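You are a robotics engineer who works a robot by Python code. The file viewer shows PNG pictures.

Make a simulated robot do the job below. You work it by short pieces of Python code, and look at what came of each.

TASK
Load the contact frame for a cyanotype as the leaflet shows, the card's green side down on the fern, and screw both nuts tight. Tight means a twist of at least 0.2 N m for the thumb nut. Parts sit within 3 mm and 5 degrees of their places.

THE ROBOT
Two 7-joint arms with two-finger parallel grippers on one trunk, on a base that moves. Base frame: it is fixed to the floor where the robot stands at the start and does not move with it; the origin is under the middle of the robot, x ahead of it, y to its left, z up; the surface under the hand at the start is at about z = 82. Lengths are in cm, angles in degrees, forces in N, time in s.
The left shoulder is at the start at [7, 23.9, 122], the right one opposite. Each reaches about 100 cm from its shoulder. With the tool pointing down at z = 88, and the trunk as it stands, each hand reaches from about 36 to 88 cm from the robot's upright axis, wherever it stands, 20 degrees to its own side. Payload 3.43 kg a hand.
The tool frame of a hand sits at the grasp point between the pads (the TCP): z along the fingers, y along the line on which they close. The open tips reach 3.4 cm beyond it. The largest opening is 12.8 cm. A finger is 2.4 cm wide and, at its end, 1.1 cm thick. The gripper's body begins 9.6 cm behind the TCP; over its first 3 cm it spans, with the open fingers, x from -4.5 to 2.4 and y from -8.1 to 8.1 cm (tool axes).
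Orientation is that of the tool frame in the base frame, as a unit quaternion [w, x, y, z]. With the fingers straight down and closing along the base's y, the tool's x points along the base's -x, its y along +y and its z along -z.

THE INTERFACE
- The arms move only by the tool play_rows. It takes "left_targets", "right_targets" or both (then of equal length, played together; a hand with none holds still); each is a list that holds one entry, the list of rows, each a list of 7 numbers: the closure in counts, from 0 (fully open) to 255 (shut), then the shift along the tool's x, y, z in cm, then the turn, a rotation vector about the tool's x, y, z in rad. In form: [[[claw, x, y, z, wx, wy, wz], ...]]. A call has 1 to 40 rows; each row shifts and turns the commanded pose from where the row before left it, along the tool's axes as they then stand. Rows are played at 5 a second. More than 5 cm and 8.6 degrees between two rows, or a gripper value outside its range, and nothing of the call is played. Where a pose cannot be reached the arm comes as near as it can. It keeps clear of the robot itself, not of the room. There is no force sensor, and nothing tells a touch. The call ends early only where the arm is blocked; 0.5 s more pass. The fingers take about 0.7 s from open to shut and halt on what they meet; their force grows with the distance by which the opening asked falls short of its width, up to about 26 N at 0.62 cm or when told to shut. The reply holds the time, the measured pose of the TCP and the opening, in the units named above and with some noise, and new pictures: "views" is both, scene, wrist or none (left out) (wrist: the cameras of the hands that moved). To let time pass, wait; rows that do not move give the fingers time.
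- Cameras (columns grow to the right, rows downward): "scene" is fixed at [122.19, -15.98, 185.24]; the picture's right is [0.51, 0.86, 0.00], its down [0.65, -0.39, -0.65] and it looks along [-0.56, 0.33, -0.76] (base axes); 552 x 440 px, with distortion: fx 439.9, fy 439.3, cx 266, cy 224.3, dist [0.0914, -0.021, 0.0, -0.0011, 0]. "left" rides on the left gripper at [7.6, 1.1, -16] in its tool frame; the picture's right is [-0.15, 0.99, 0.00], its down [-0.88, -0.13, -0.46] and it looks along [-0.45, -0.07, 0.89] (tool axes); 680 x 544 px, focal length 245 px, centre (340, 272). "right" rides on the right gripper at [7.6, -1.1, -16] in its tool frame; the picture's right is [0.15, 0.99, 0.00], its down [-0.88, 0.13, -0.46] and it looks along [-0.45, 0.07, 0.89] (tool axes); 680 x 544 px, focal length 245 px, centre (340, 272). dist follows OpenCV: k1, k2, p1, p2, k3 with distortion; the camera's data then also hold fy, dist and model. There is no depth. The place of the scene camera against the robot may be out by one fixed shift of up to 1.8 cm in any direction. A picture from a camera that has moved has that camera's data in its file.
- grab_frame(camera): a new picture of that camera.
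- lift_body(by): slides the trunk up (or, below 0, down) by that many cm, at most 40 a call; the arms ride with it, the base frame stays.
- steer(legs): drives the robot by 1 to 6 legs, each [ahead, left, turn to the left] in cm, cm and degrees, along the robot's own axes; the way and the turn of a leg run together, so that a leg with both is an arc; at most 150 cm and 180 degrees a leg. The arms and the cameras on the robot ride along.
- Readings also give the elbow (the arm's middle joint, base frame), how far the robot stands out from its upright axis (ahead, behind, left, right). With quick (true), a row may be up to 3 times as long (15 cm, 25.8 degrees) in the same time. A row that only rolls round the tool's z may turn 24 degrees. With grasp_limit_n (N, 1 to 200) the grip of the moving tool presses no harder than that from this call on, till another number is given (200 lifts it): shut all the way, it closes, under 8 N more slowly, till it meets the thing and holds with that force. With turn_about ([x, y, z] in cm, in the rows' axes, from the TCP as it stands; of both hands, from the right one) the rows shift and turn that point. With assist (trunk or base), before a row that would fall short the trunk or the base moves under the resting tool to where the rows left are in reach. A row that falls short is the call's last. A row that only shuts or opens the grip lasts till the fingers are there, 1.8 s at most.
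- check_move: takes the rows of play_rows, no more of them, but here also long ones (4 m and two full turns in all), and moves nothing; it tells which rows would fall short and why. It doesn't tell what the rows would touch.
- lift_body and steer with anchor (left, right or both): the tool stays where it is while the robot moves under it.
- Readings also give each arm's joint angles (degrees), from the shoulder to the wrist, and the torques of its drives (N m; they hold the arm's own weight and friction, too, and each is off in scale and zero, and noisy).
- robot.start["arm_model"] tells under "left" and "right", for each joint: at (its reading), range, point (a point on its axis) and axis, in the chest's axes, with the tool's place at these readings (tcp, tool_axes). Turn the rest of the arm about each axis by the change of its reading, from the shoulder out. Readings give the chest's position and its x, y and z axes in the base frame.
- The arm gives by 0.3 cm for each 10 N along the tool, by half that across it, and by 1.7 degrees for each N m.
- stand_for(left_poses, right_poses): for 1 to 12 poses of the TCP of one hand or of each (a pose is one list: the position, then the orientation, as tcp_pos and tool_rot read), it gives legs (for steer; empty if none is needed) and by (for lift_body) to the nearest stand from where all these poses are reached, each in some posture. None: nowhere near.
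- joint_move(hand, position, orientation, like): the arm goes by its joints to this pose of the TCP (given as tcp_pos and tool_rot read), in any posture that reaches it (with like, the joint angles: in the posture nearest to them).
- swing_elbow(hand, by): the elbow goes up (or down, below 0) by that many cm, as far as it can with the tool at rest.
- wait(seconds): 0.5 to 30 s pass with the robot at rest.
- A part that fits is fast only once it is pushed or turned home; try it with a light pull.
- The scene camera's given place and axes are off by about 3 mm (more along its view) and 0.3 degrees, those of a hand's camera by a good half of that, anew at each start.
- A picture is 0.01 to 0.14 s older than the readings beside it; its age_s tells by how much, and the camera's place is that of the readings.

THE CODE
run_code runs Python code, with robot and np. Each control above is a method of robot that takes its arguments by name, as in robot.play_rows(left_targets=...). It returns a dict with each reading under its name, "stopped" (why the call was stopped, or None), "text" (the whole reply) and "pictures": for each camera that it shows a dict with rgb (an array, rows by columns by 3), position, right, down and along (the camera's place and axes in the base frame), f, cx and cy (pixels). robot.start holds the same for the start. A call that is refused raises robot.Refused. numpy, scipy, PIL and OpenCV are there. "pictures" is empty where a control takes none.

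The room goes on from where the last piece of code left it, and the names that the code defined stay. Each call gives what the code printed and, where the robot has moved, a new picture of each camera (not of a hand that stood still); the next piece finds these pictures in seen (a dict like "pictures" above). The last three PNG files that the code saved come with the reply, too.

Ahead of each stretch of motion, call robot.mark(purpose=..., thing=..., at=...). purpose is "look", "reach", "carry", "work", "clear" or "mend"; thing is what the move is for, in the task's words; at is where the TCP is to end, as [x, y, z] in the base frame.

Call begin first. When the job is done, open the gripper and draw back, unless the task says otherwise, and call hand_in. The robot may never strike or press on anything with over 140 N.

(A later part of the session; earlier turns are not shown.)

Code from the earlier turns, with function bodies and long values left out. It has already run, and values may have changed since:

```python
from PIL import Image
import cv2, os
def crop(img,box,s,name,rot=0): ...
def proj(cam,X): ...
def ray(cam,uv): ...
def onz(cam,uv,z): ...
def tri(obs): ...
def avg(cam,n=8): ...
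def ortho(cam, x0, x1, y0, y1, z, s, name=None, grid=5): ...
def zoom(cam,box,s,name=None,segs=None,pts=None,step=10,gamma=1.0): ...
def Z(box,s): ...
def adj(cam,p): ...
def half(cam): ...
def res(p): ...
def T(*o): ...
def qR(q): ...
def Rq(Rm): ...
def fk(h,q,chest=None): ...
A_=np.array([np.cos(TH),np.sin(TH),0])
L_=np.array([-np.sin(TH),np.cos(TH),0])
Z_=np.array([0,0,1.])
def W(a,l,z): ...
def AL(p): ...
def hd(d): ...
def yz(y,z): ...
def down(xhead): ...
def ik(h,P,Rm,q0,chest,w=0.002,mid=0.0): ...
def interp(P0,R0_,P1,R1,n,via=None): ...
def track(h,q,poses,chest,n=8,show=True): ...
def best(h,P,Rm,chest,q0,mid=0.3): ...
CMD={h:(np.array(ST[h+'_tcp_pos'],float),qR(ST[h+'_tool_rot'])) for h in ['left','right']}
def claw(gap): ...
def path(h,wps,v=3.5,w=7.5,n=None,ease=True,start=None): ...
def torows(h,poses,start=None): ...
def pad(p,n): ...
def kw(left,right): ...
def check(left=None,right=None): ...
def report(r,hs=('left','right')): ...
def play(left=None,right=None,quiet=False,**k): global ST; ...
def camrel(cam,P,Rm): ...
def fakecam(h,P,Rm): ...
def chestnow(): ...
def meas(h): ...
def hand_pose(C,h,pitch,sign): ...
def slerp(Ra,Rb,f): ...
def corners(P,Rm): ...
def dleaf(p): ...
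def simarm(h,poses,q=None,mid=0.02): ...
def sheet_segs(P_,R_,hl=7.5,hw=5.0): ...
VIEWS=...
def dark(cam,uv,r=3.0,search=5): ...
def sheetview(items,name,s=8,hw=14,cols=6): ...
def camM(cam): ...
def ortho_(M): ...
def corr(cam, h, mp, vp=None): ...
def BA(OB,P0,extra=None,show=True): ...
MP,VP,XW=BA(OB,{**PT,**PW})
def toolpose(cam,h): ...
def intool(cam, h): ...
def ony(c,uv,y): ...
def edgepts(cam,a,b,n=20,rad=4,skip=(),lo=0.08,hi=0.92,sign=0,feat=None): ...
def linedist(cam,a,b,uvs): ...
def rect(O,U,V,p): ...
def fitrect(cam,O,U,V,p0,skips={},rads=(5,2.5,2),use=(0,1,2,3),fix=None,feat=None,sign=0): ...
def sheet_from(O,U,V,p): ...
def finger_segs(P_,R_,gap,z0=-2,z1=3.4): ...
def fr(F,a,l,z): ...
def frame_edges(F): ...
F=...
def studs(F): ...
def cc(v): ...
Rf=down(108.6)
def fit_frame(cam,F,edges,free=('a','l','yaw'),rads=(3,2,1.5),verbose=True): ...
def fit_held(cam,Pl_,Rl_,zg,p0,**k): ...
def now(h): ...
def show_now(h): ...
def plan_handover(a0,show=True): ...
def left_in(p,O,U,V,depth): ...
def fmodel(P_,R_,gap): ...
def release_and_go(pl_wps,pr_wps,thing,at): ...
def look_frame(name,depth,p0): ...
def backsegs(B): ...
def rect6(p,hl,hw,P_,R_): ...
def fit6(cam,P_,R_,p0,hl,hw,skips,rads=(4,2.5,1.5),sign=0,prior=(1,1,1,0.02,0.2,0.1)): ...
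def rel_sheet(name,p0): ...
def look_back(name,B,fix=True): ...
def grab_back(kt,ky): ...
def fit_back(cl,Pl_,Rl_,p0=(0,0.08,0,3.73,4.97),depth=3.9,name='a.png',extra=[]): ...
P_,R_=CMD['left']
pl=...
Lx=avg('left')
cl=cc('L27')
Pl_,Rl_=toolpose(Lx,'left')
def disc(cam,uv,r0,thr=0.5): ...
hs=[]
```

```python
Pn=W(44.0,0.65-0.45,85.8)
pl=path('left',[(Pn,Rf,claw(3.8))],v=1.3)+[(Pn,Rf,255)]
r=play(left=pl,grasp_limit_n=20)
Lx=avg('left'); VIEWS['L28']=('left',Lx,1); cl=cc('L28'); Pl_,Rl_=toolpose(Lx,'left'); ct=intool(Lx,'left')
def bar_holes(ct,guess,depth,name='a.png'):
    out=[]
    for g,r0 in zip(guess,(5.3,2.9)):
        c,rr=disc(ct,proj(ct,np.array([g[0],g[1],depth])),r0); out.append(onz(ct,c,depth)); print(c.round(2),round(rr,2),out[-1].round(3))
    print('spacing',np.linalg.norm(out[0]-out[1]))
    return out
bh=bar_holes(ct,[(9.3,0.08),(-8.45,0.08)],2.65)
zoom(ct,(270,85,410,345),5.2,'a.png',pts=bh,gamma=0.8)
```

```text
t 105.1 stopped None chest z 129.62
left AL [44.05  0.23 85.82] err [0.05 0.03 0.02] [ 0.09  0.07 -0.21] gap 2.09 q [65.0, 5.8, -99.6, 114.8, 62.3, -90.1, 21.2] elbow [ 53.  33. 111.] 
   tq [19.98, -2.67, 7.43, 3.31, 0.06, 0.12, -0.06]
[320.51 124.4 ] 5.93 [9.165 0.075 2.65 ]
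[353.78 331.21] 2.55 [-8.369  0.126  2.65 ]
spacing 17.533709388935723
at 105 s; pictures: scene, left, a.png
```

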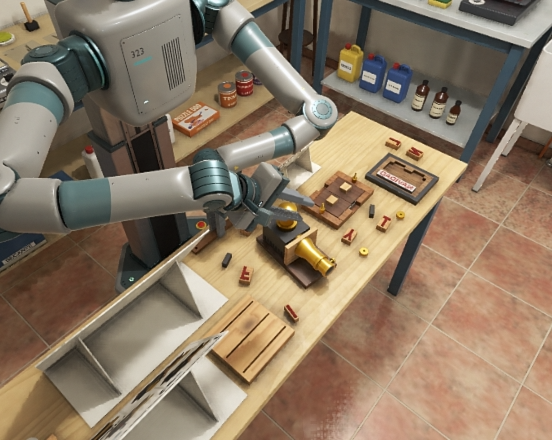

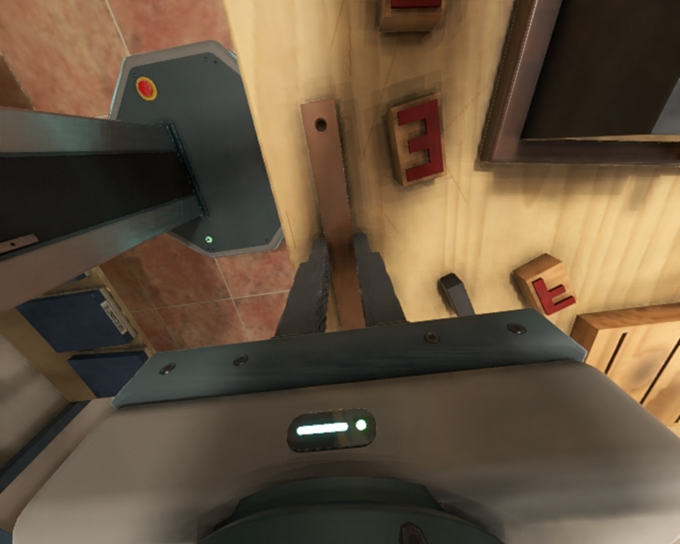

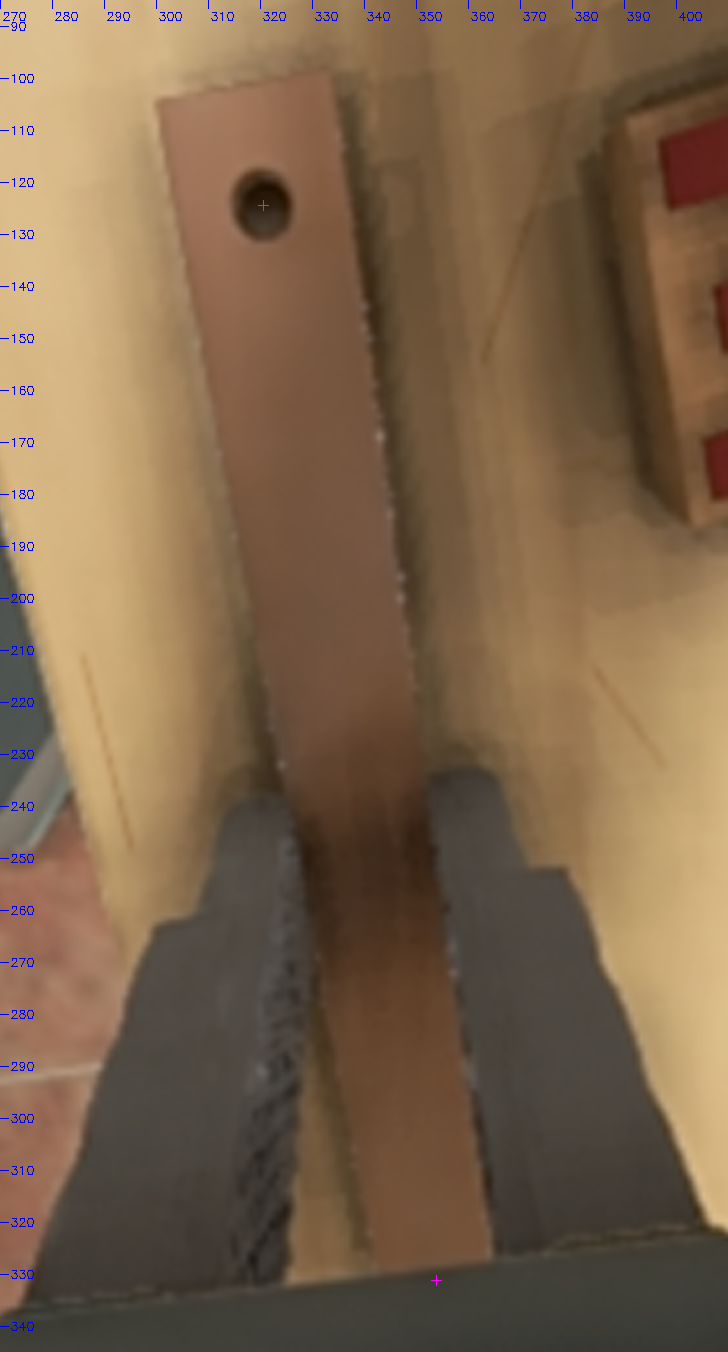

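```python
robot.mark(purpose='carry',thing='bar',at=W(63.65,34.9,89.7).round(1).tolist())
tg=(63.65,34.9)
pl=path('left',[(W(44.1,0.6,91),Rf),(W(46,6,101),Rf),(W(53,21,104.5),Rf),(W(62,32.5,101),Rf),(W(*tg,96),Rf),(W(*tg,93.0),Rf)],v=4.0)
c=check(left=pl); assert 'every row' in c['text']
for p_ in pl: print(AL(p_[0]).round(1),end=' ')
r=play(left=pl)
Lx=avg('left'); VIEWS['L29']=('left',Lx,1); cl=cc('L29'); Pl_,Rl_=toolpose(Lx,'left'); show_now('left')
G=dict(F); G.update(a=63.6,l=35.0,yaw=0.0)
G=fit_frame(cl,G,{('oe',1):[(0.35,0.65)],('os',1,1):(),('os',-1,1):(),('os',1,-1):[(0,0.2)]},free=('a','l','yaw','oa'),rads=(4,2,1.5))
zoom(cl,(230,85,440,345),5.2,'a.png',segs=list(frame_edges(G).values())+studs(G),gamma=0.7)
zoom(cl,(295,95,350,150),20,'b.png',gamma=0.7,pts=[fr(G,0,8.92,88.45)])
```

```text
every row is in reach
[44.   0.3 88. ] [44.1  0.7 91.7] [44.6  2.  95.6] [45.3  4.1 99.2] [ 46.2   6.4 101.2] [ 47.4   9.4 102.5] [ 48.9  12.9 103.5] [ 50.7  16.7 104.2] [ 52.6  20.2 104.5] [ 54.7  23.5 104.3] [ 57.2  26.7 103.7] [ 59.8  29.7 102.6] [ 61.8  32.2 101.2] [63.2 34.2 98.6] [63.6 34.9 94.8] [63.6 34.9 93. ] t 109.5 stopped None chest z 130.25
left AL [63.68 34.76 92.92] err [ 0.03 -0.14 -0.08] [-0.07  0.09 -0.21] gap 2.09 q [69.9, 49.1, -83.4, 108.0, 74.7, -85.7, -31.2] elbow [ 43.  62. 120.] 
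   tq [20.54, 3.8, 7.94, 2.09, -0.11, 0.05, 0.01]
left now [63.62 34.98 92.93] err [-0.03  0.08 -0.07] [ 0.04  0.2  -0.32]
{'a': np.float64(63.614), 'l': np.float64(35.092), 'yaw': np.float64(-0.0), 'oa': np.float64(7.021)} yawdeg -0.03 {('oe', 1): (9, -0.03), ('os', 1, 1): (16, 0.02), ('os', -1, 1): (15, 0.04), ('os', 1, -1): (13, 0.02)}
at 109 s; pictures: scene, left, a.png, b.png
```

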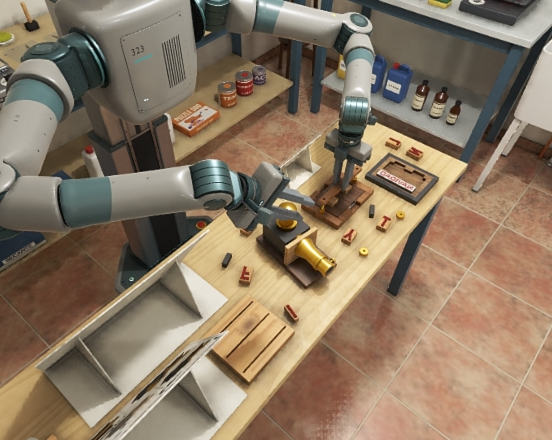

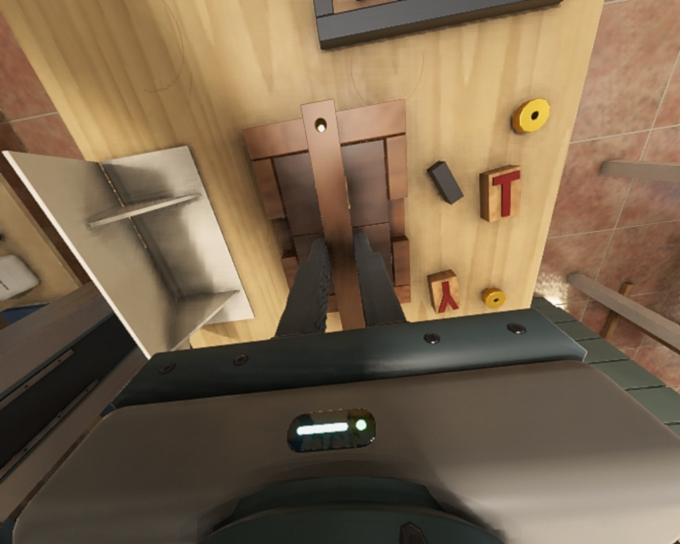

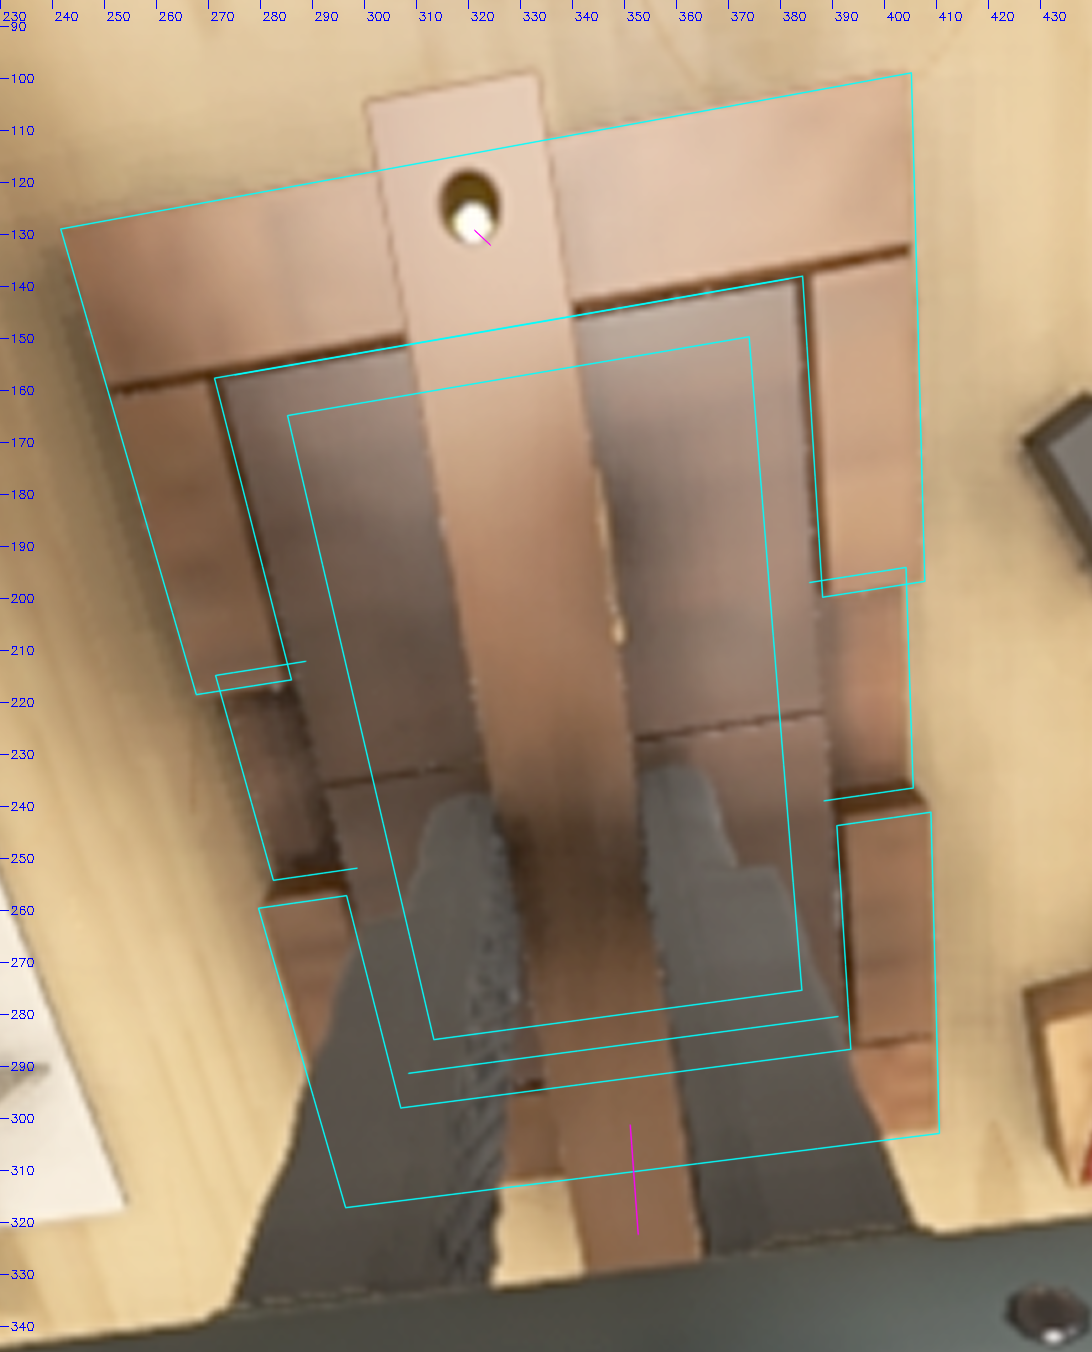

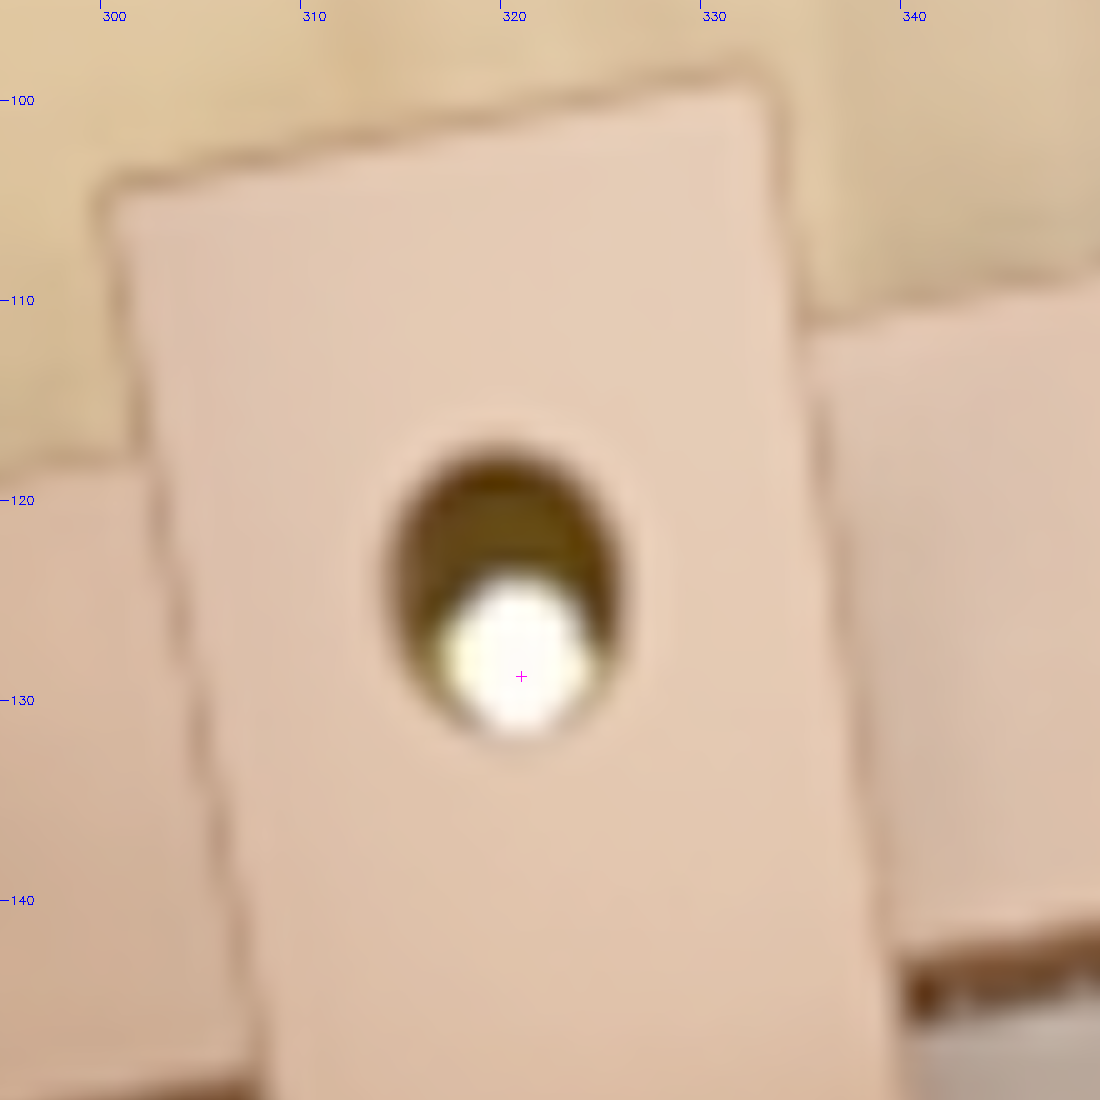

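```python
O=Pl_+Rl_[:,2]*2.65
pb,e,ne=fitrect(cl,O,Rl_[:,0],Rl_[:,1],[0.3,0.08,0,10.15,1.1],use=(0,1,3),skips={1:[(0.35,0.72),(0.9,1)],3:[(0,0.1),(0.28,0.65)]},rads=(2.5,1.5,1.2)); print(pb.round(4),e,ne)
cb,ub,vb=sheet_from(O,Rl_[:,0],Rl_[:,1],pb)
hL=onz(cl,np.array([320.3,124.5]),O[2]); hR=hL-ub*17.8
sL=onz(cl,np.array([320.9,128.4]),88.45)
print('holeL',AL(hL).round(3),'holeR',AL(hR).round(3),'bar centre line at holeL',((hL-cb)@vb).round(3))
print('studL seen',AL(sL).round(3),'model',AL(fr(G,0,8.92,88.45)).round(3),AL(fr(G,0,-8.9,88.45)).round(3))
zoom(cl,(270,85,410,345),5.2,'a.png',segs=rect(O,Rl_[:,0],Rl_[:,1],pb),gamma=0.7)
Rx=avg('right',4); Sx=avg('scene',4)
zoom(Sx,(295,150,385,235),12,'b.png',step=0)
```

```text
[ 2.4020e-01  9.7700e-02 -4.3000e-03  1.0144e+01  1.0741e+00] 0.07050164005571477 {0: 20, 1: 11, 3: 8}
holeL [63.72  44.14  90.284] holeR [63.697 26.34  90.271] bar centre line at holeL 0.0
studL seen [63.612 44.039 88.45 ] model [63.619 44.012 88.45 ] [63.61  26.192 88.45 ]
at 109 s; pictures: a.png, b.png
```

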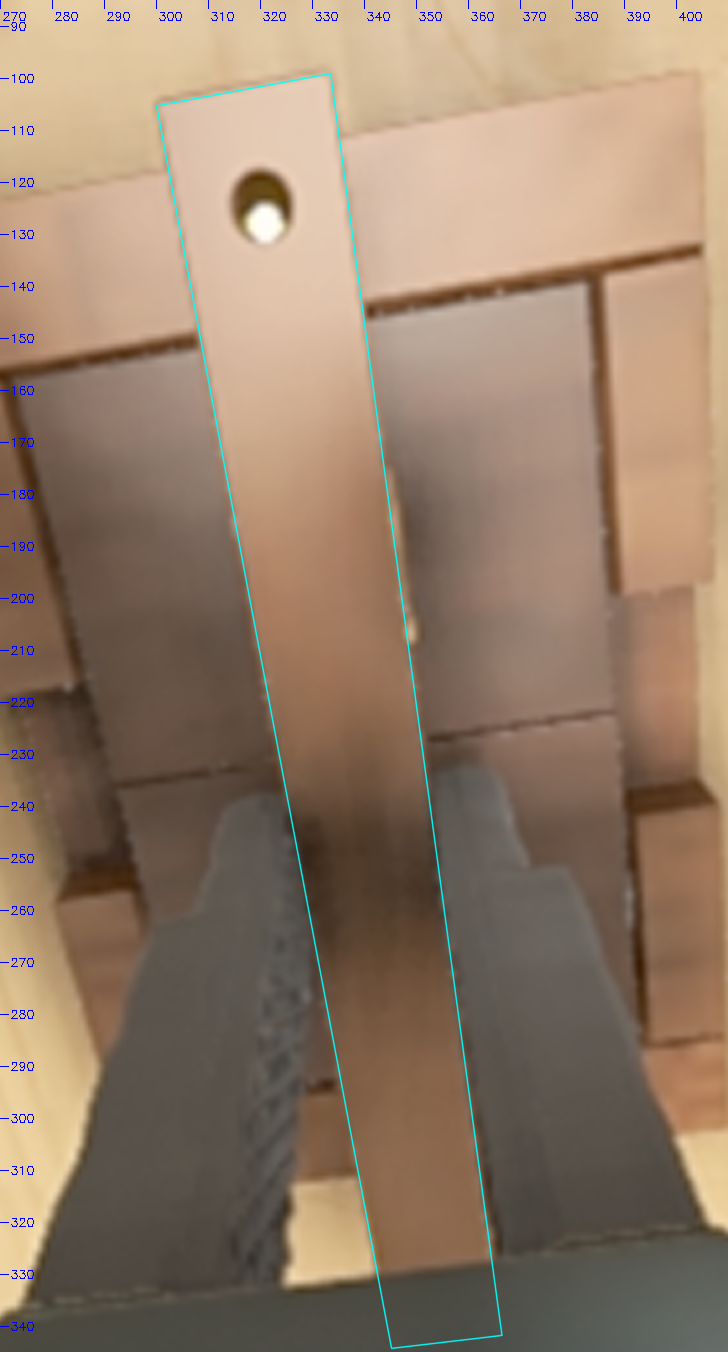

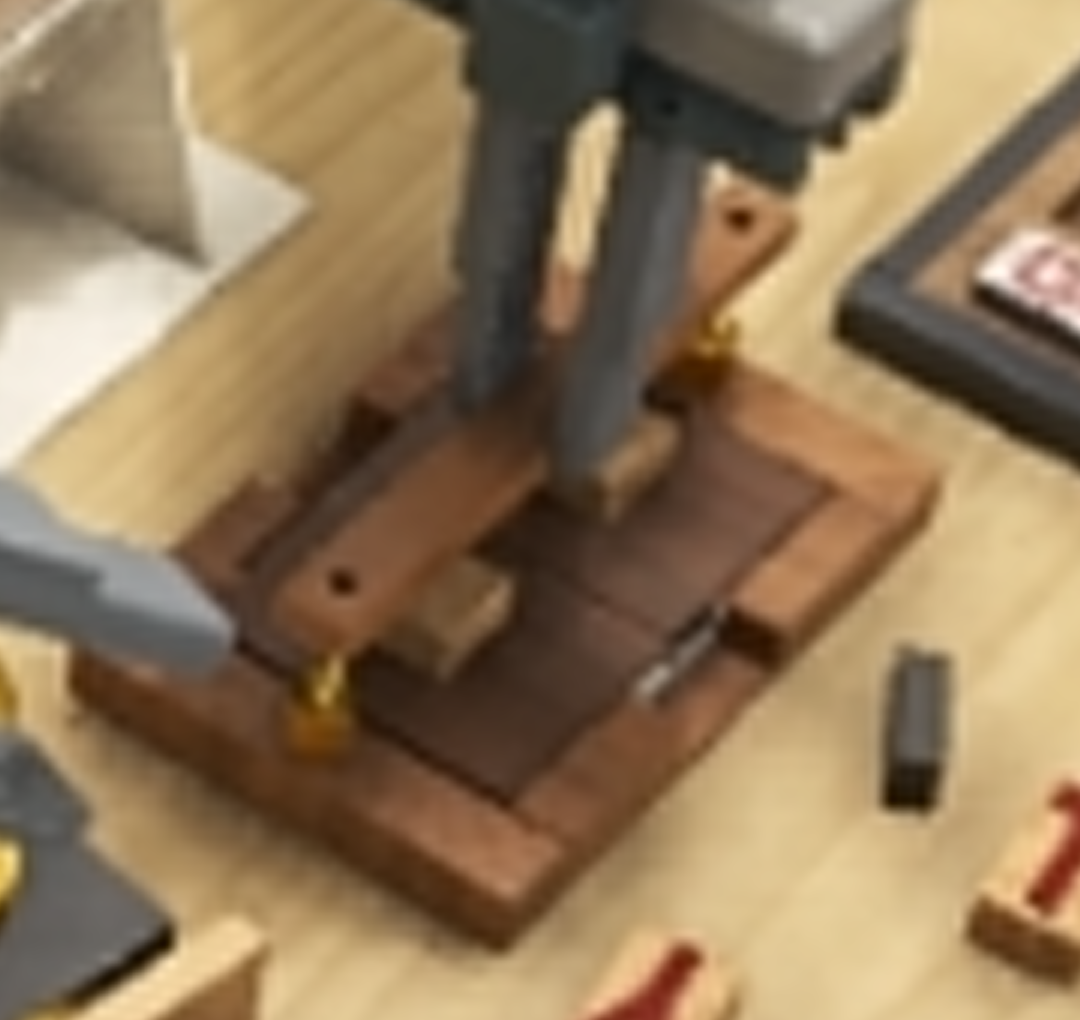

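```python
r=play(left=[(W(63.55,34.79,92.7),Rf,255),(W(63.55,34.79,92.5),Rf,255)])
def bar_check(name):
    Lx=avg('left'); VIEWS[name]=('left',Lx,1); cl=cc(name); Pl_,Rl_=toolpose(Lx,'left')
    G=dict(F); G.update(a=63.6,l=35.05,yaw=0.0)
    G=fit_frame(cl,G,{('oe',1):[(0.35,0.65)],('os',1,1):(),('os',-1,1):(),('os',1,-1):[(0,0.2)]},free=('a','l','yaw','oa'),rads=(4,2,1.5))
    O=Pl_+Rl_[:,2]*2.65
    p,e,ne=fitrect(cl,O,Rl_[:,0],Rl_[:,1],pb,use=(0,1,3),skips={1:[(0.35,0.72),(0.9,1)],3:[(0,0.1),(0.28,0.65)]},rads=(2.5,1.5,1.2),fix=True); print(p.round(4),round(e,2),ne)
    cb,ub,vb=sheet_from(O,Rl_[:,0],Rl_[:,1],p)
    hL=cb+ub*(9.165-pb[0]); hR=hL-ub*17.8
    print('L',AL(hL-fr(G,0,8.94,88.45)).round(2),'R',AL(hR-fr(G,0,-8.88,88.45)).round(2))
    zoom(cl,(295,95,350,150),14,'b.png',gamma=0.9,pts=[fr(G,0,8.94,88.45),hL])
bar_check('L30')
```

```text
t 110.2 stopped None chest z 130.25
left AL [63.44 34.78 92.49] err [-0.11 -0.01 -0.01] [-0.07  0.09 -0.21] gap 2.09 q [69.5, 49.0, -83.6, 108.1, 74.3, -85.4, -31.0] elbow [ 43.  62. 120.] 
   tq [20.58, 4.76, 8.0, 1.67, -0.07, 0.19, -0.07]
{'a': np.float64(63.746), 'l': np.float64(34.94), 'yaw': np.float64(0.001), 'oa': np.float64(7.042)} yawdeg 0.04 {('oe', 1): (9, -0.03), ('os', 1, 1): (16, -0.01), ('os', -1, 1): (16, 0.01), ('os', 1, -1): (13, -0.01)}
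[ 2.4150e-01  9.8400e-02 -4.2000e-03  1.0144e+01  1.0746e+00] 0.07 {0: 20, 1: 11, 3: 11}
L [-0.03 -0.05  1.51] R [-0.06 -0.03  1.48]
at 110 s; pictures: scene, left, b.png
```

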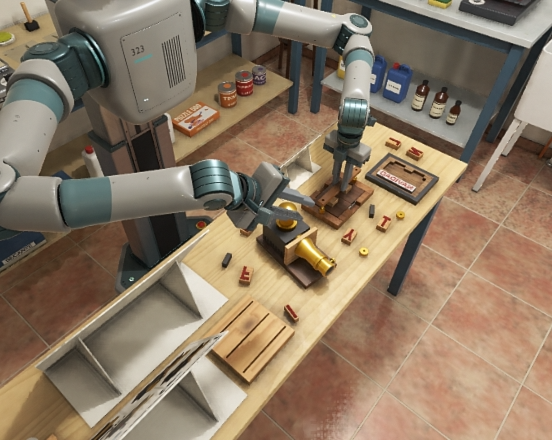

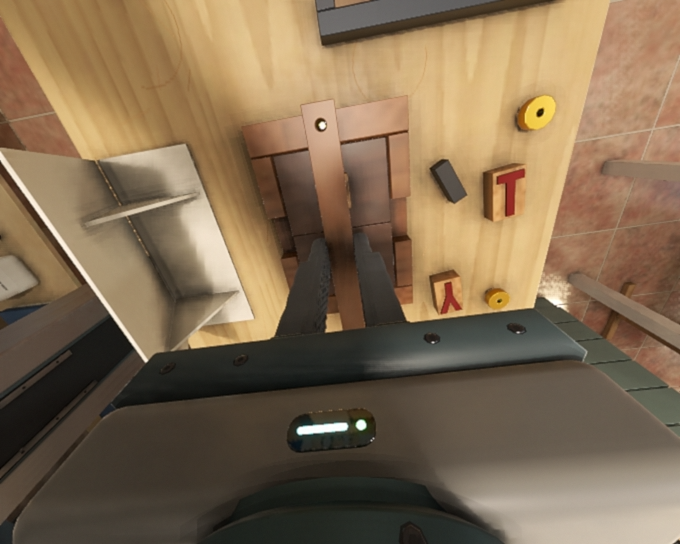

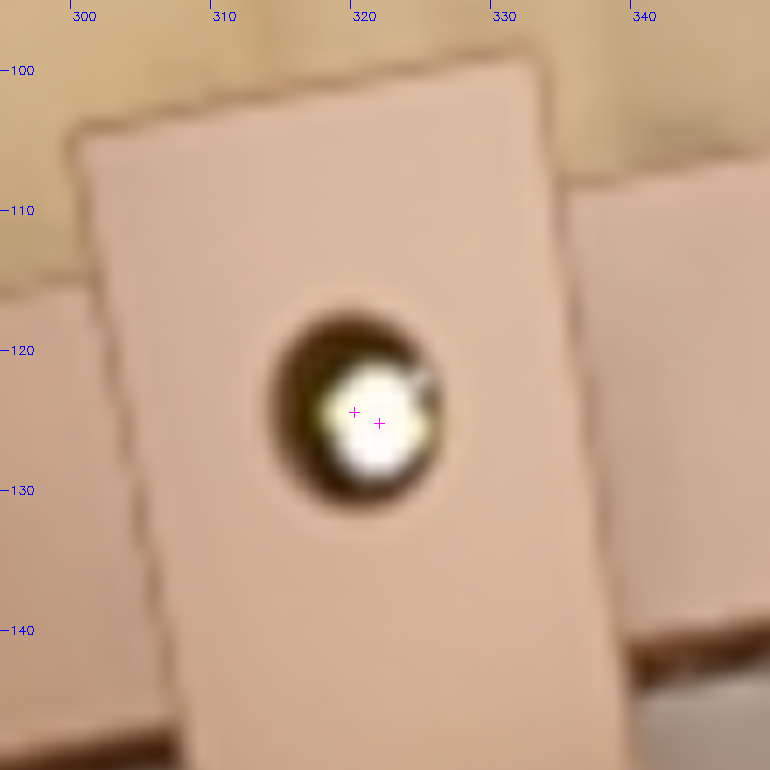

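```python
r=play(left=path('left',[(W(63.58,34.82,91.55),Rf)],v=0.4))
ez=r['left_tcp_pos'][2]-91.55; tq=r['left_joint torques'][0]
if ez<0.18 and tq>19.3:
    r=play(left=path('left',[(W(63.58,34.82,89.75),Rf)],v=0.6))
Lx=avg('left'); VIEWS['L31']=('left',Lx,1); cl=cc('L31'); show_now('left')
zoom(cl,(230,85,440,345),5.2,'a.png',gamma=0.7)
Sx=avg('scene',4); zoom(Sx,(295,150,385,235),12,'b.png',step=0)
```

```text
t 111.4 stopped None chest z 130.25
left AL [63.55 34.73 91.56] err [-0.03 -0.09  0.01] [-0.07  0.09 -0.05] gap 2.09 q [68.6, 48.9, -83.8, 107.5, 73.5, -84.6, -31.1] elbow [ 43.  62. 119.] 
   tq [19.91, 5.1, 7.51, 2.68, 0.12, 0.05, -0.09]
t 112.6 stopped None chest z 130.12
left AL [63.49 34.82 90.03] err [-0.09 -0.    0.28] [ 0.    0.   -0.05] gap 2.09 q [67.3, 48.4, -84.2, 106.4, 72.2, -83.3, -31.6] elbow [ 43.  61. 119.] 
   tq [17.17, 2.97, 5.86, 1.52, 0.07, 0.53, -0.11]
left now [63.49 34.8  89.99] err [-0.09 -0.02  0.24] [ 0.02  0.06 -0.14]
at 113 s; pictures: scene, left, a.png, b.png
```

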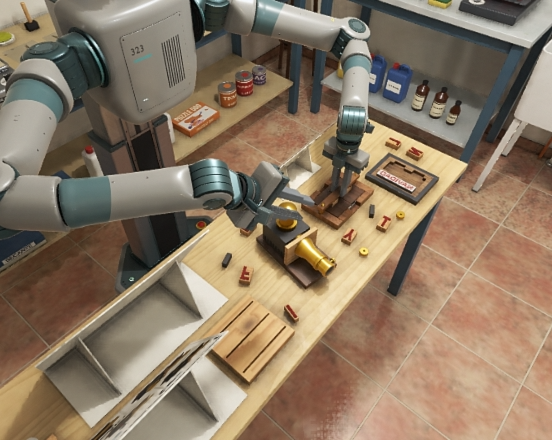

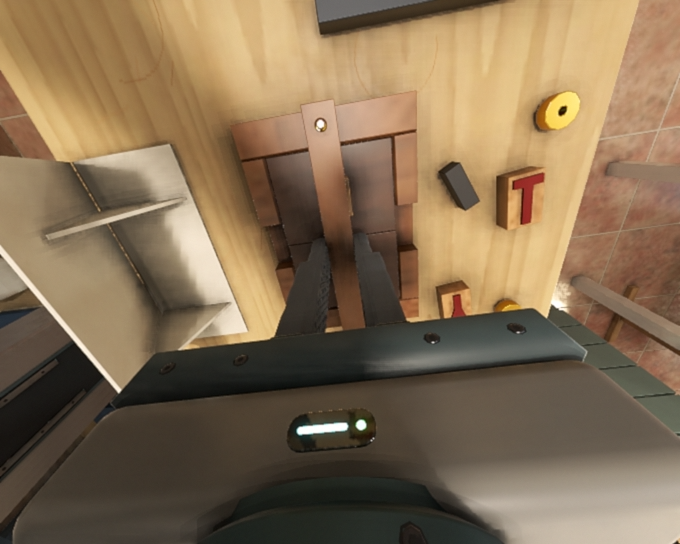

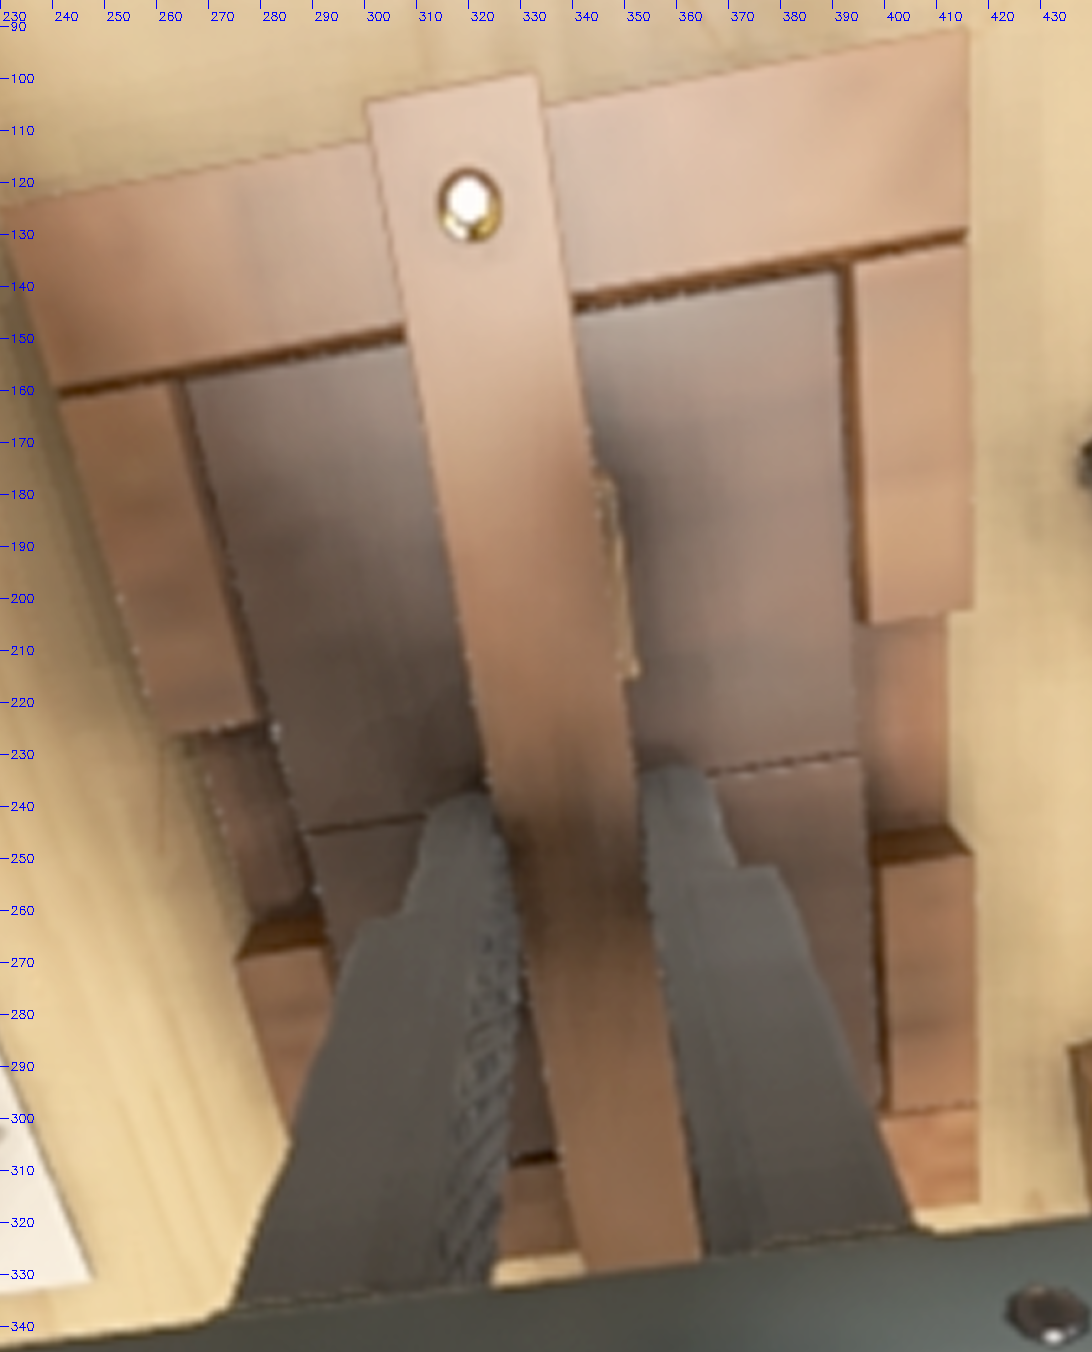

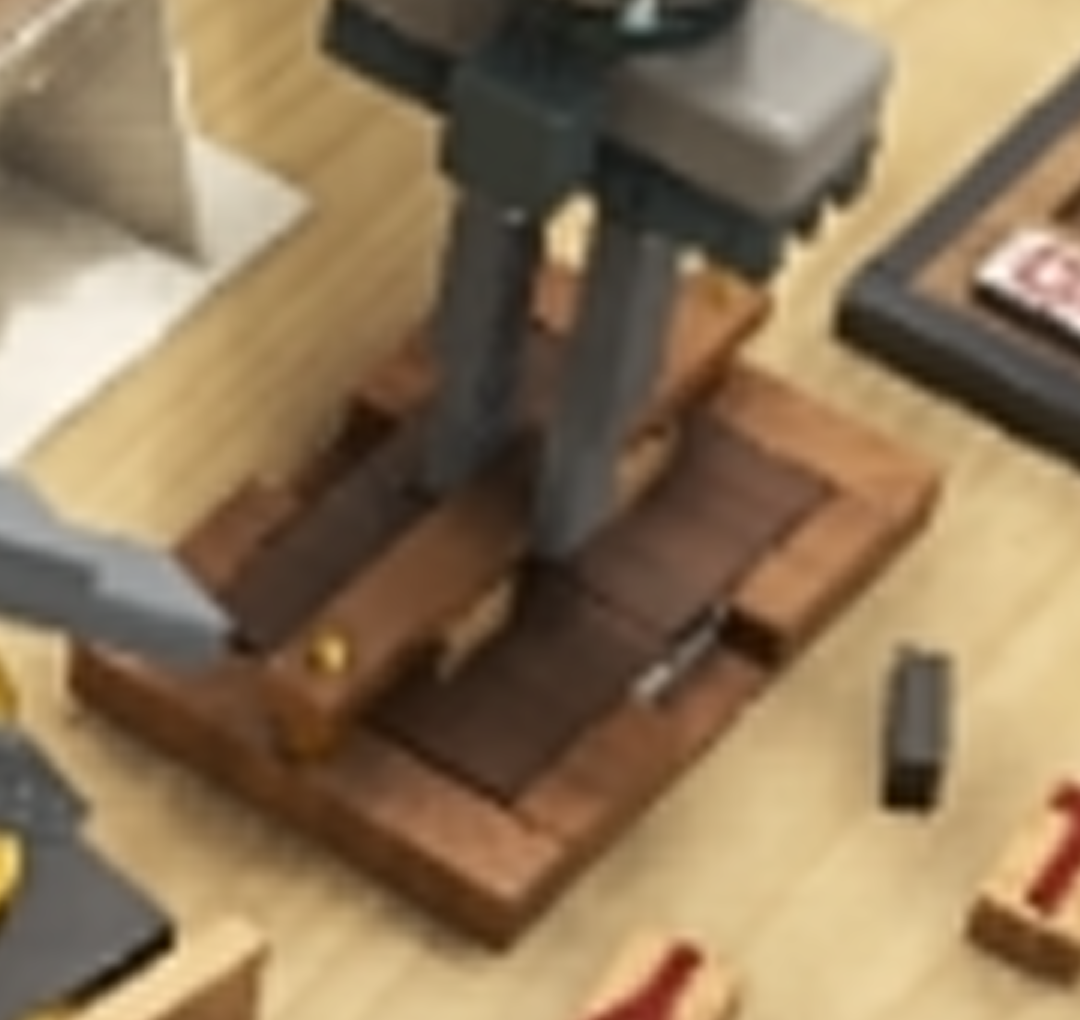

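```python
robot.mark(purpose='clear',thing='bar',at=W(63.6,34.8,94).round(1).tolist())
P_,R_=CMD['left']
r=play(left=[(P_+Z_*0.25,R_,claw(4.2))])
Lx=avg('left'); VIEWS['L32']=('left',Lx,1); cl=cc('L32'); zoom(cl,(230,85,440,345),4,'a.png',gamma=0.7)
ims=[]
for v,k in [('L22','nutA'),('L9','nutA'),('L26','nutA'),('L22','nutB'),('L20','nutB'),('L3','nutB')]:
    a_,l_,z_=AL(XW[k]); X=W(a_,l_,0); s=90
    # top view in table axes: up = +a, left = +l
    g=np.arange(2.2,-2.2,-1/s); Lg,Ag=np.meshgrid(g,g); Pts=X+Ag[...,None]*A_+Lg[...,None]*L_+Z_*83.42
    uv=proj(cc(v),Pts).astype(np.float32); im=cv2.remap(VIEWS[v][1]['rgb'],uv[...,0],uv[...,1],cv2.INTER_CUBIC)
    c_=im.shape[0]//2; cv2.drawMarker(im,(c_,c_),(0,255,255),cv2.MARKER_CROSS,15,1); cv2.circle(im,(c_,c_),int(1.25*s),(0,255,255),1); cv2.putText(im,v+k,(3,15),0,.5,(0,0,255),1); ims.append(im)
Image.fromarray(np.vstack([np.hstack(ims[:3]),np.hstack(ims[3:])])).save('b.png')
```

```text
t 113.5 stopped None chest z 130.14
left AL [63.62 34.87 89.98] err [ 0.04  0.05 -0.02] [-0.07  0.09 -0.05] gap 4.24 q [67.2, 48.5, -84.2, 106.6, 72.2, -83.3, -31.5] elbow [ 43.  61. 119.] 
   tq [21.28, 4.37, 7.87, 1.93, 0.02, 0.13, -0.07]
at 114 s; pictures: scene, left, a.png, b.png
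```

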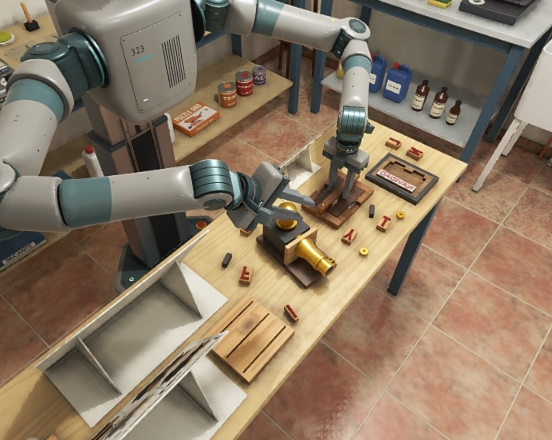

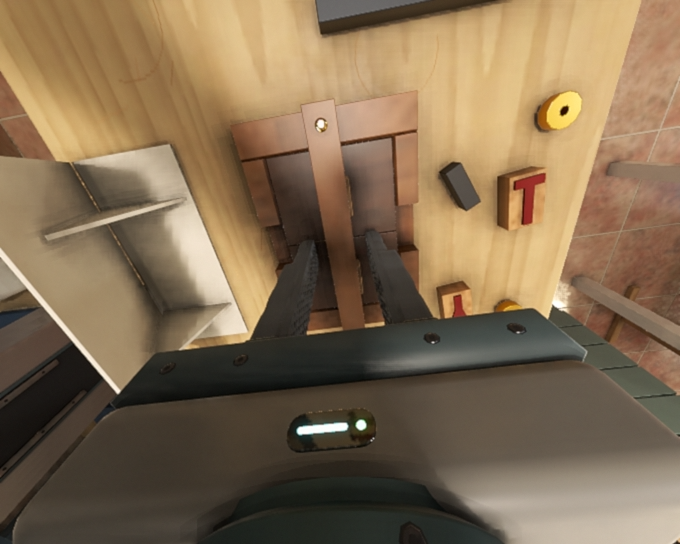

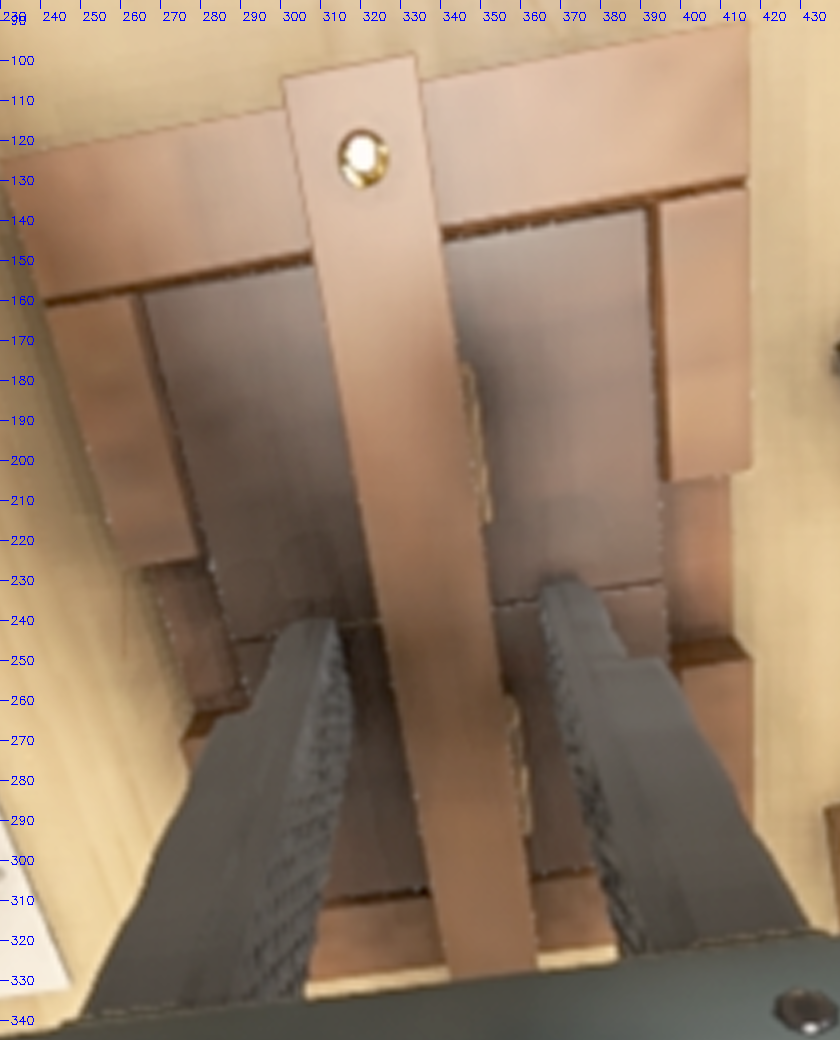

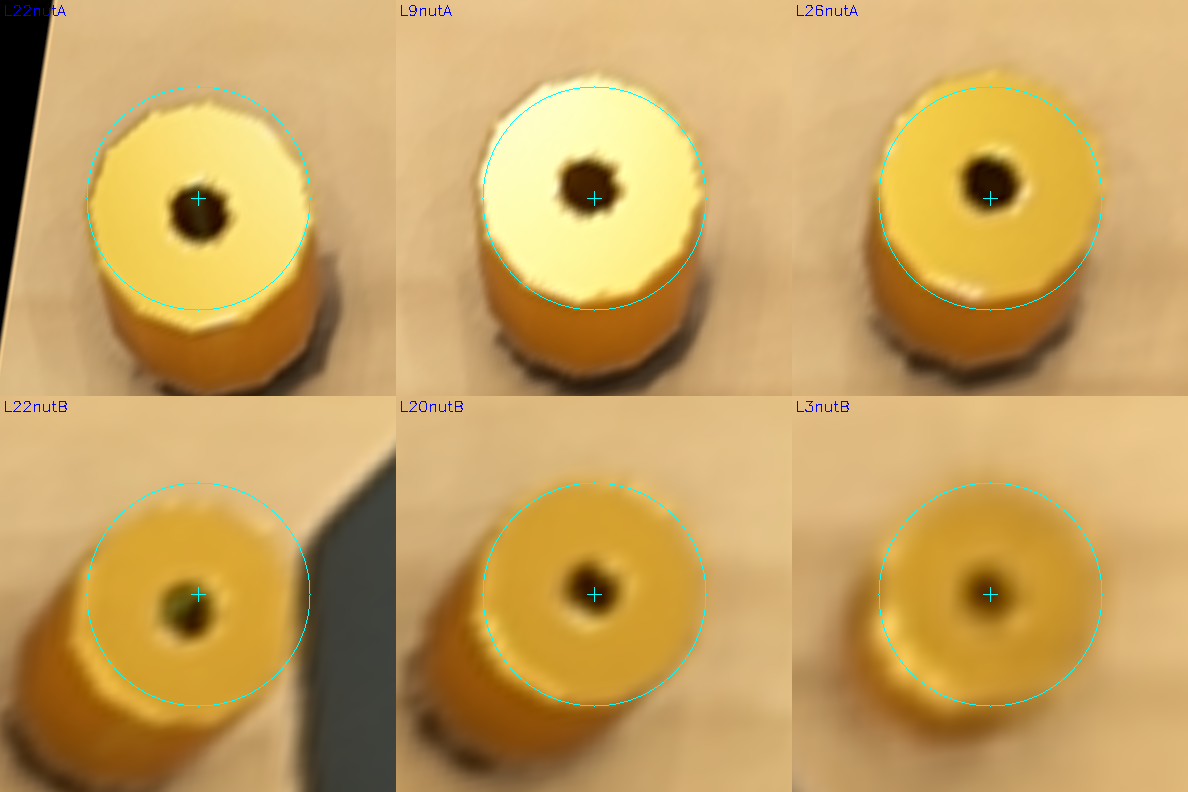

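```python
import inspect
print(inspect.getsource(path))
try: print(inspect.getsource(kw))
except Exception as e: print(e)
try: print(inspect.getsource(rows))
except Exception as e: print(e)
sc=avg('scene',8); lf=avg('left',4)
Image.fromarray(cv2.resize(sc['rgb'],None,fx=2,fy=2,interpolation=cv2.INTER_CUBIC)).save('s.png')
Image.fromarray(cv2.resize(lf['rgb'],None,fx=1.6,fy=1.6,interpolation=cv2.INTER_CUBIC)).save('l.png')
print(proj(sc,XW['nutA']),proj(sc,XW['nutB']),AL(XW['nutA']),AL(XW['nutB']))
```

```text
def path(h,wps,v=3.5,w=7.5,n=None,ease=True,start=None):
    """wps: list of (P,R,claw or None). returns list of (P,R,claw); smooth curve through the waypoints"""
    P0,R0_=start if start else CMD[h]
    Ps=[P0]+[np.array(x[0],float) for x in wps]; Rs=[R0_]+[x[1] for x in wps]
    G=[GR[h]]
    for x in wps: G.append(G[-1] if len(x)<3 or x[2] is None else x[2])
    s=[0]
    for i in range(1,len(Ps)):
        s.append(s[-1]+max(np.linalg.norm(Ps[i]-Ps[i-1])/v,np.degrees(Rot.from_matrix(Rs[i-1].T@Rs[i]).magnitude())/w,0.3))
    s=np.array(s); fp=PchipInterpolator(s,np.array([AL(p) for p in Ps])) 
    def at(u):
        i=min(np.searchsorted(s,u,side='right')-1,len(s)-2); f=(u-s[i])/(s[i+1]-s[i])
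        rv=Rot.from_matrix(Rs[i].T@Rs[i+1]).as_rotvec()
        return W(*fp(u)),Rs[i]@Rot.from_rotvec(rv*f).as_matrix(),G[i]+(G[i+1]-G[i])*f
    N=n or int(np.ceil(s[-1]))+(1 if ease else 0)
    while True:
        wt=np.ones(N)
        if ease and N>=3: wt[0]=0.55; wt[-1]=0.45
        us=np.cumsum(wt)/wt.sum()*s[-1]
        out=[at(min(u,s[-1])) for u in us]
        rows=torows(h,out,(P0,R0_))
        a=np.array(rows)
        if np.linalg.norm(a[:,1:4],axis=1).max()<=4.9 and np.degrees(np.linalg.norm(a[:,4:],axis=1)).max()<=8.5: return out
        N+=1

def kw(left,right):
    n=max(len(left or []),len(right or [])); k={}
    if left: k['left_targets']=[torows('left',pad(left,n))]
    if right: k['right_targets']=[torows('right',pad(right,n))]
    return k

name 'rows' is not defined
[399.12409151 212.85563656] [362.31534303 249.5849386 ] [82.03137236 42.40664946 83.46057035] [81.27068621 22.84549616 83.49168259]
at 114 s; pictures: s.png, l.png
```

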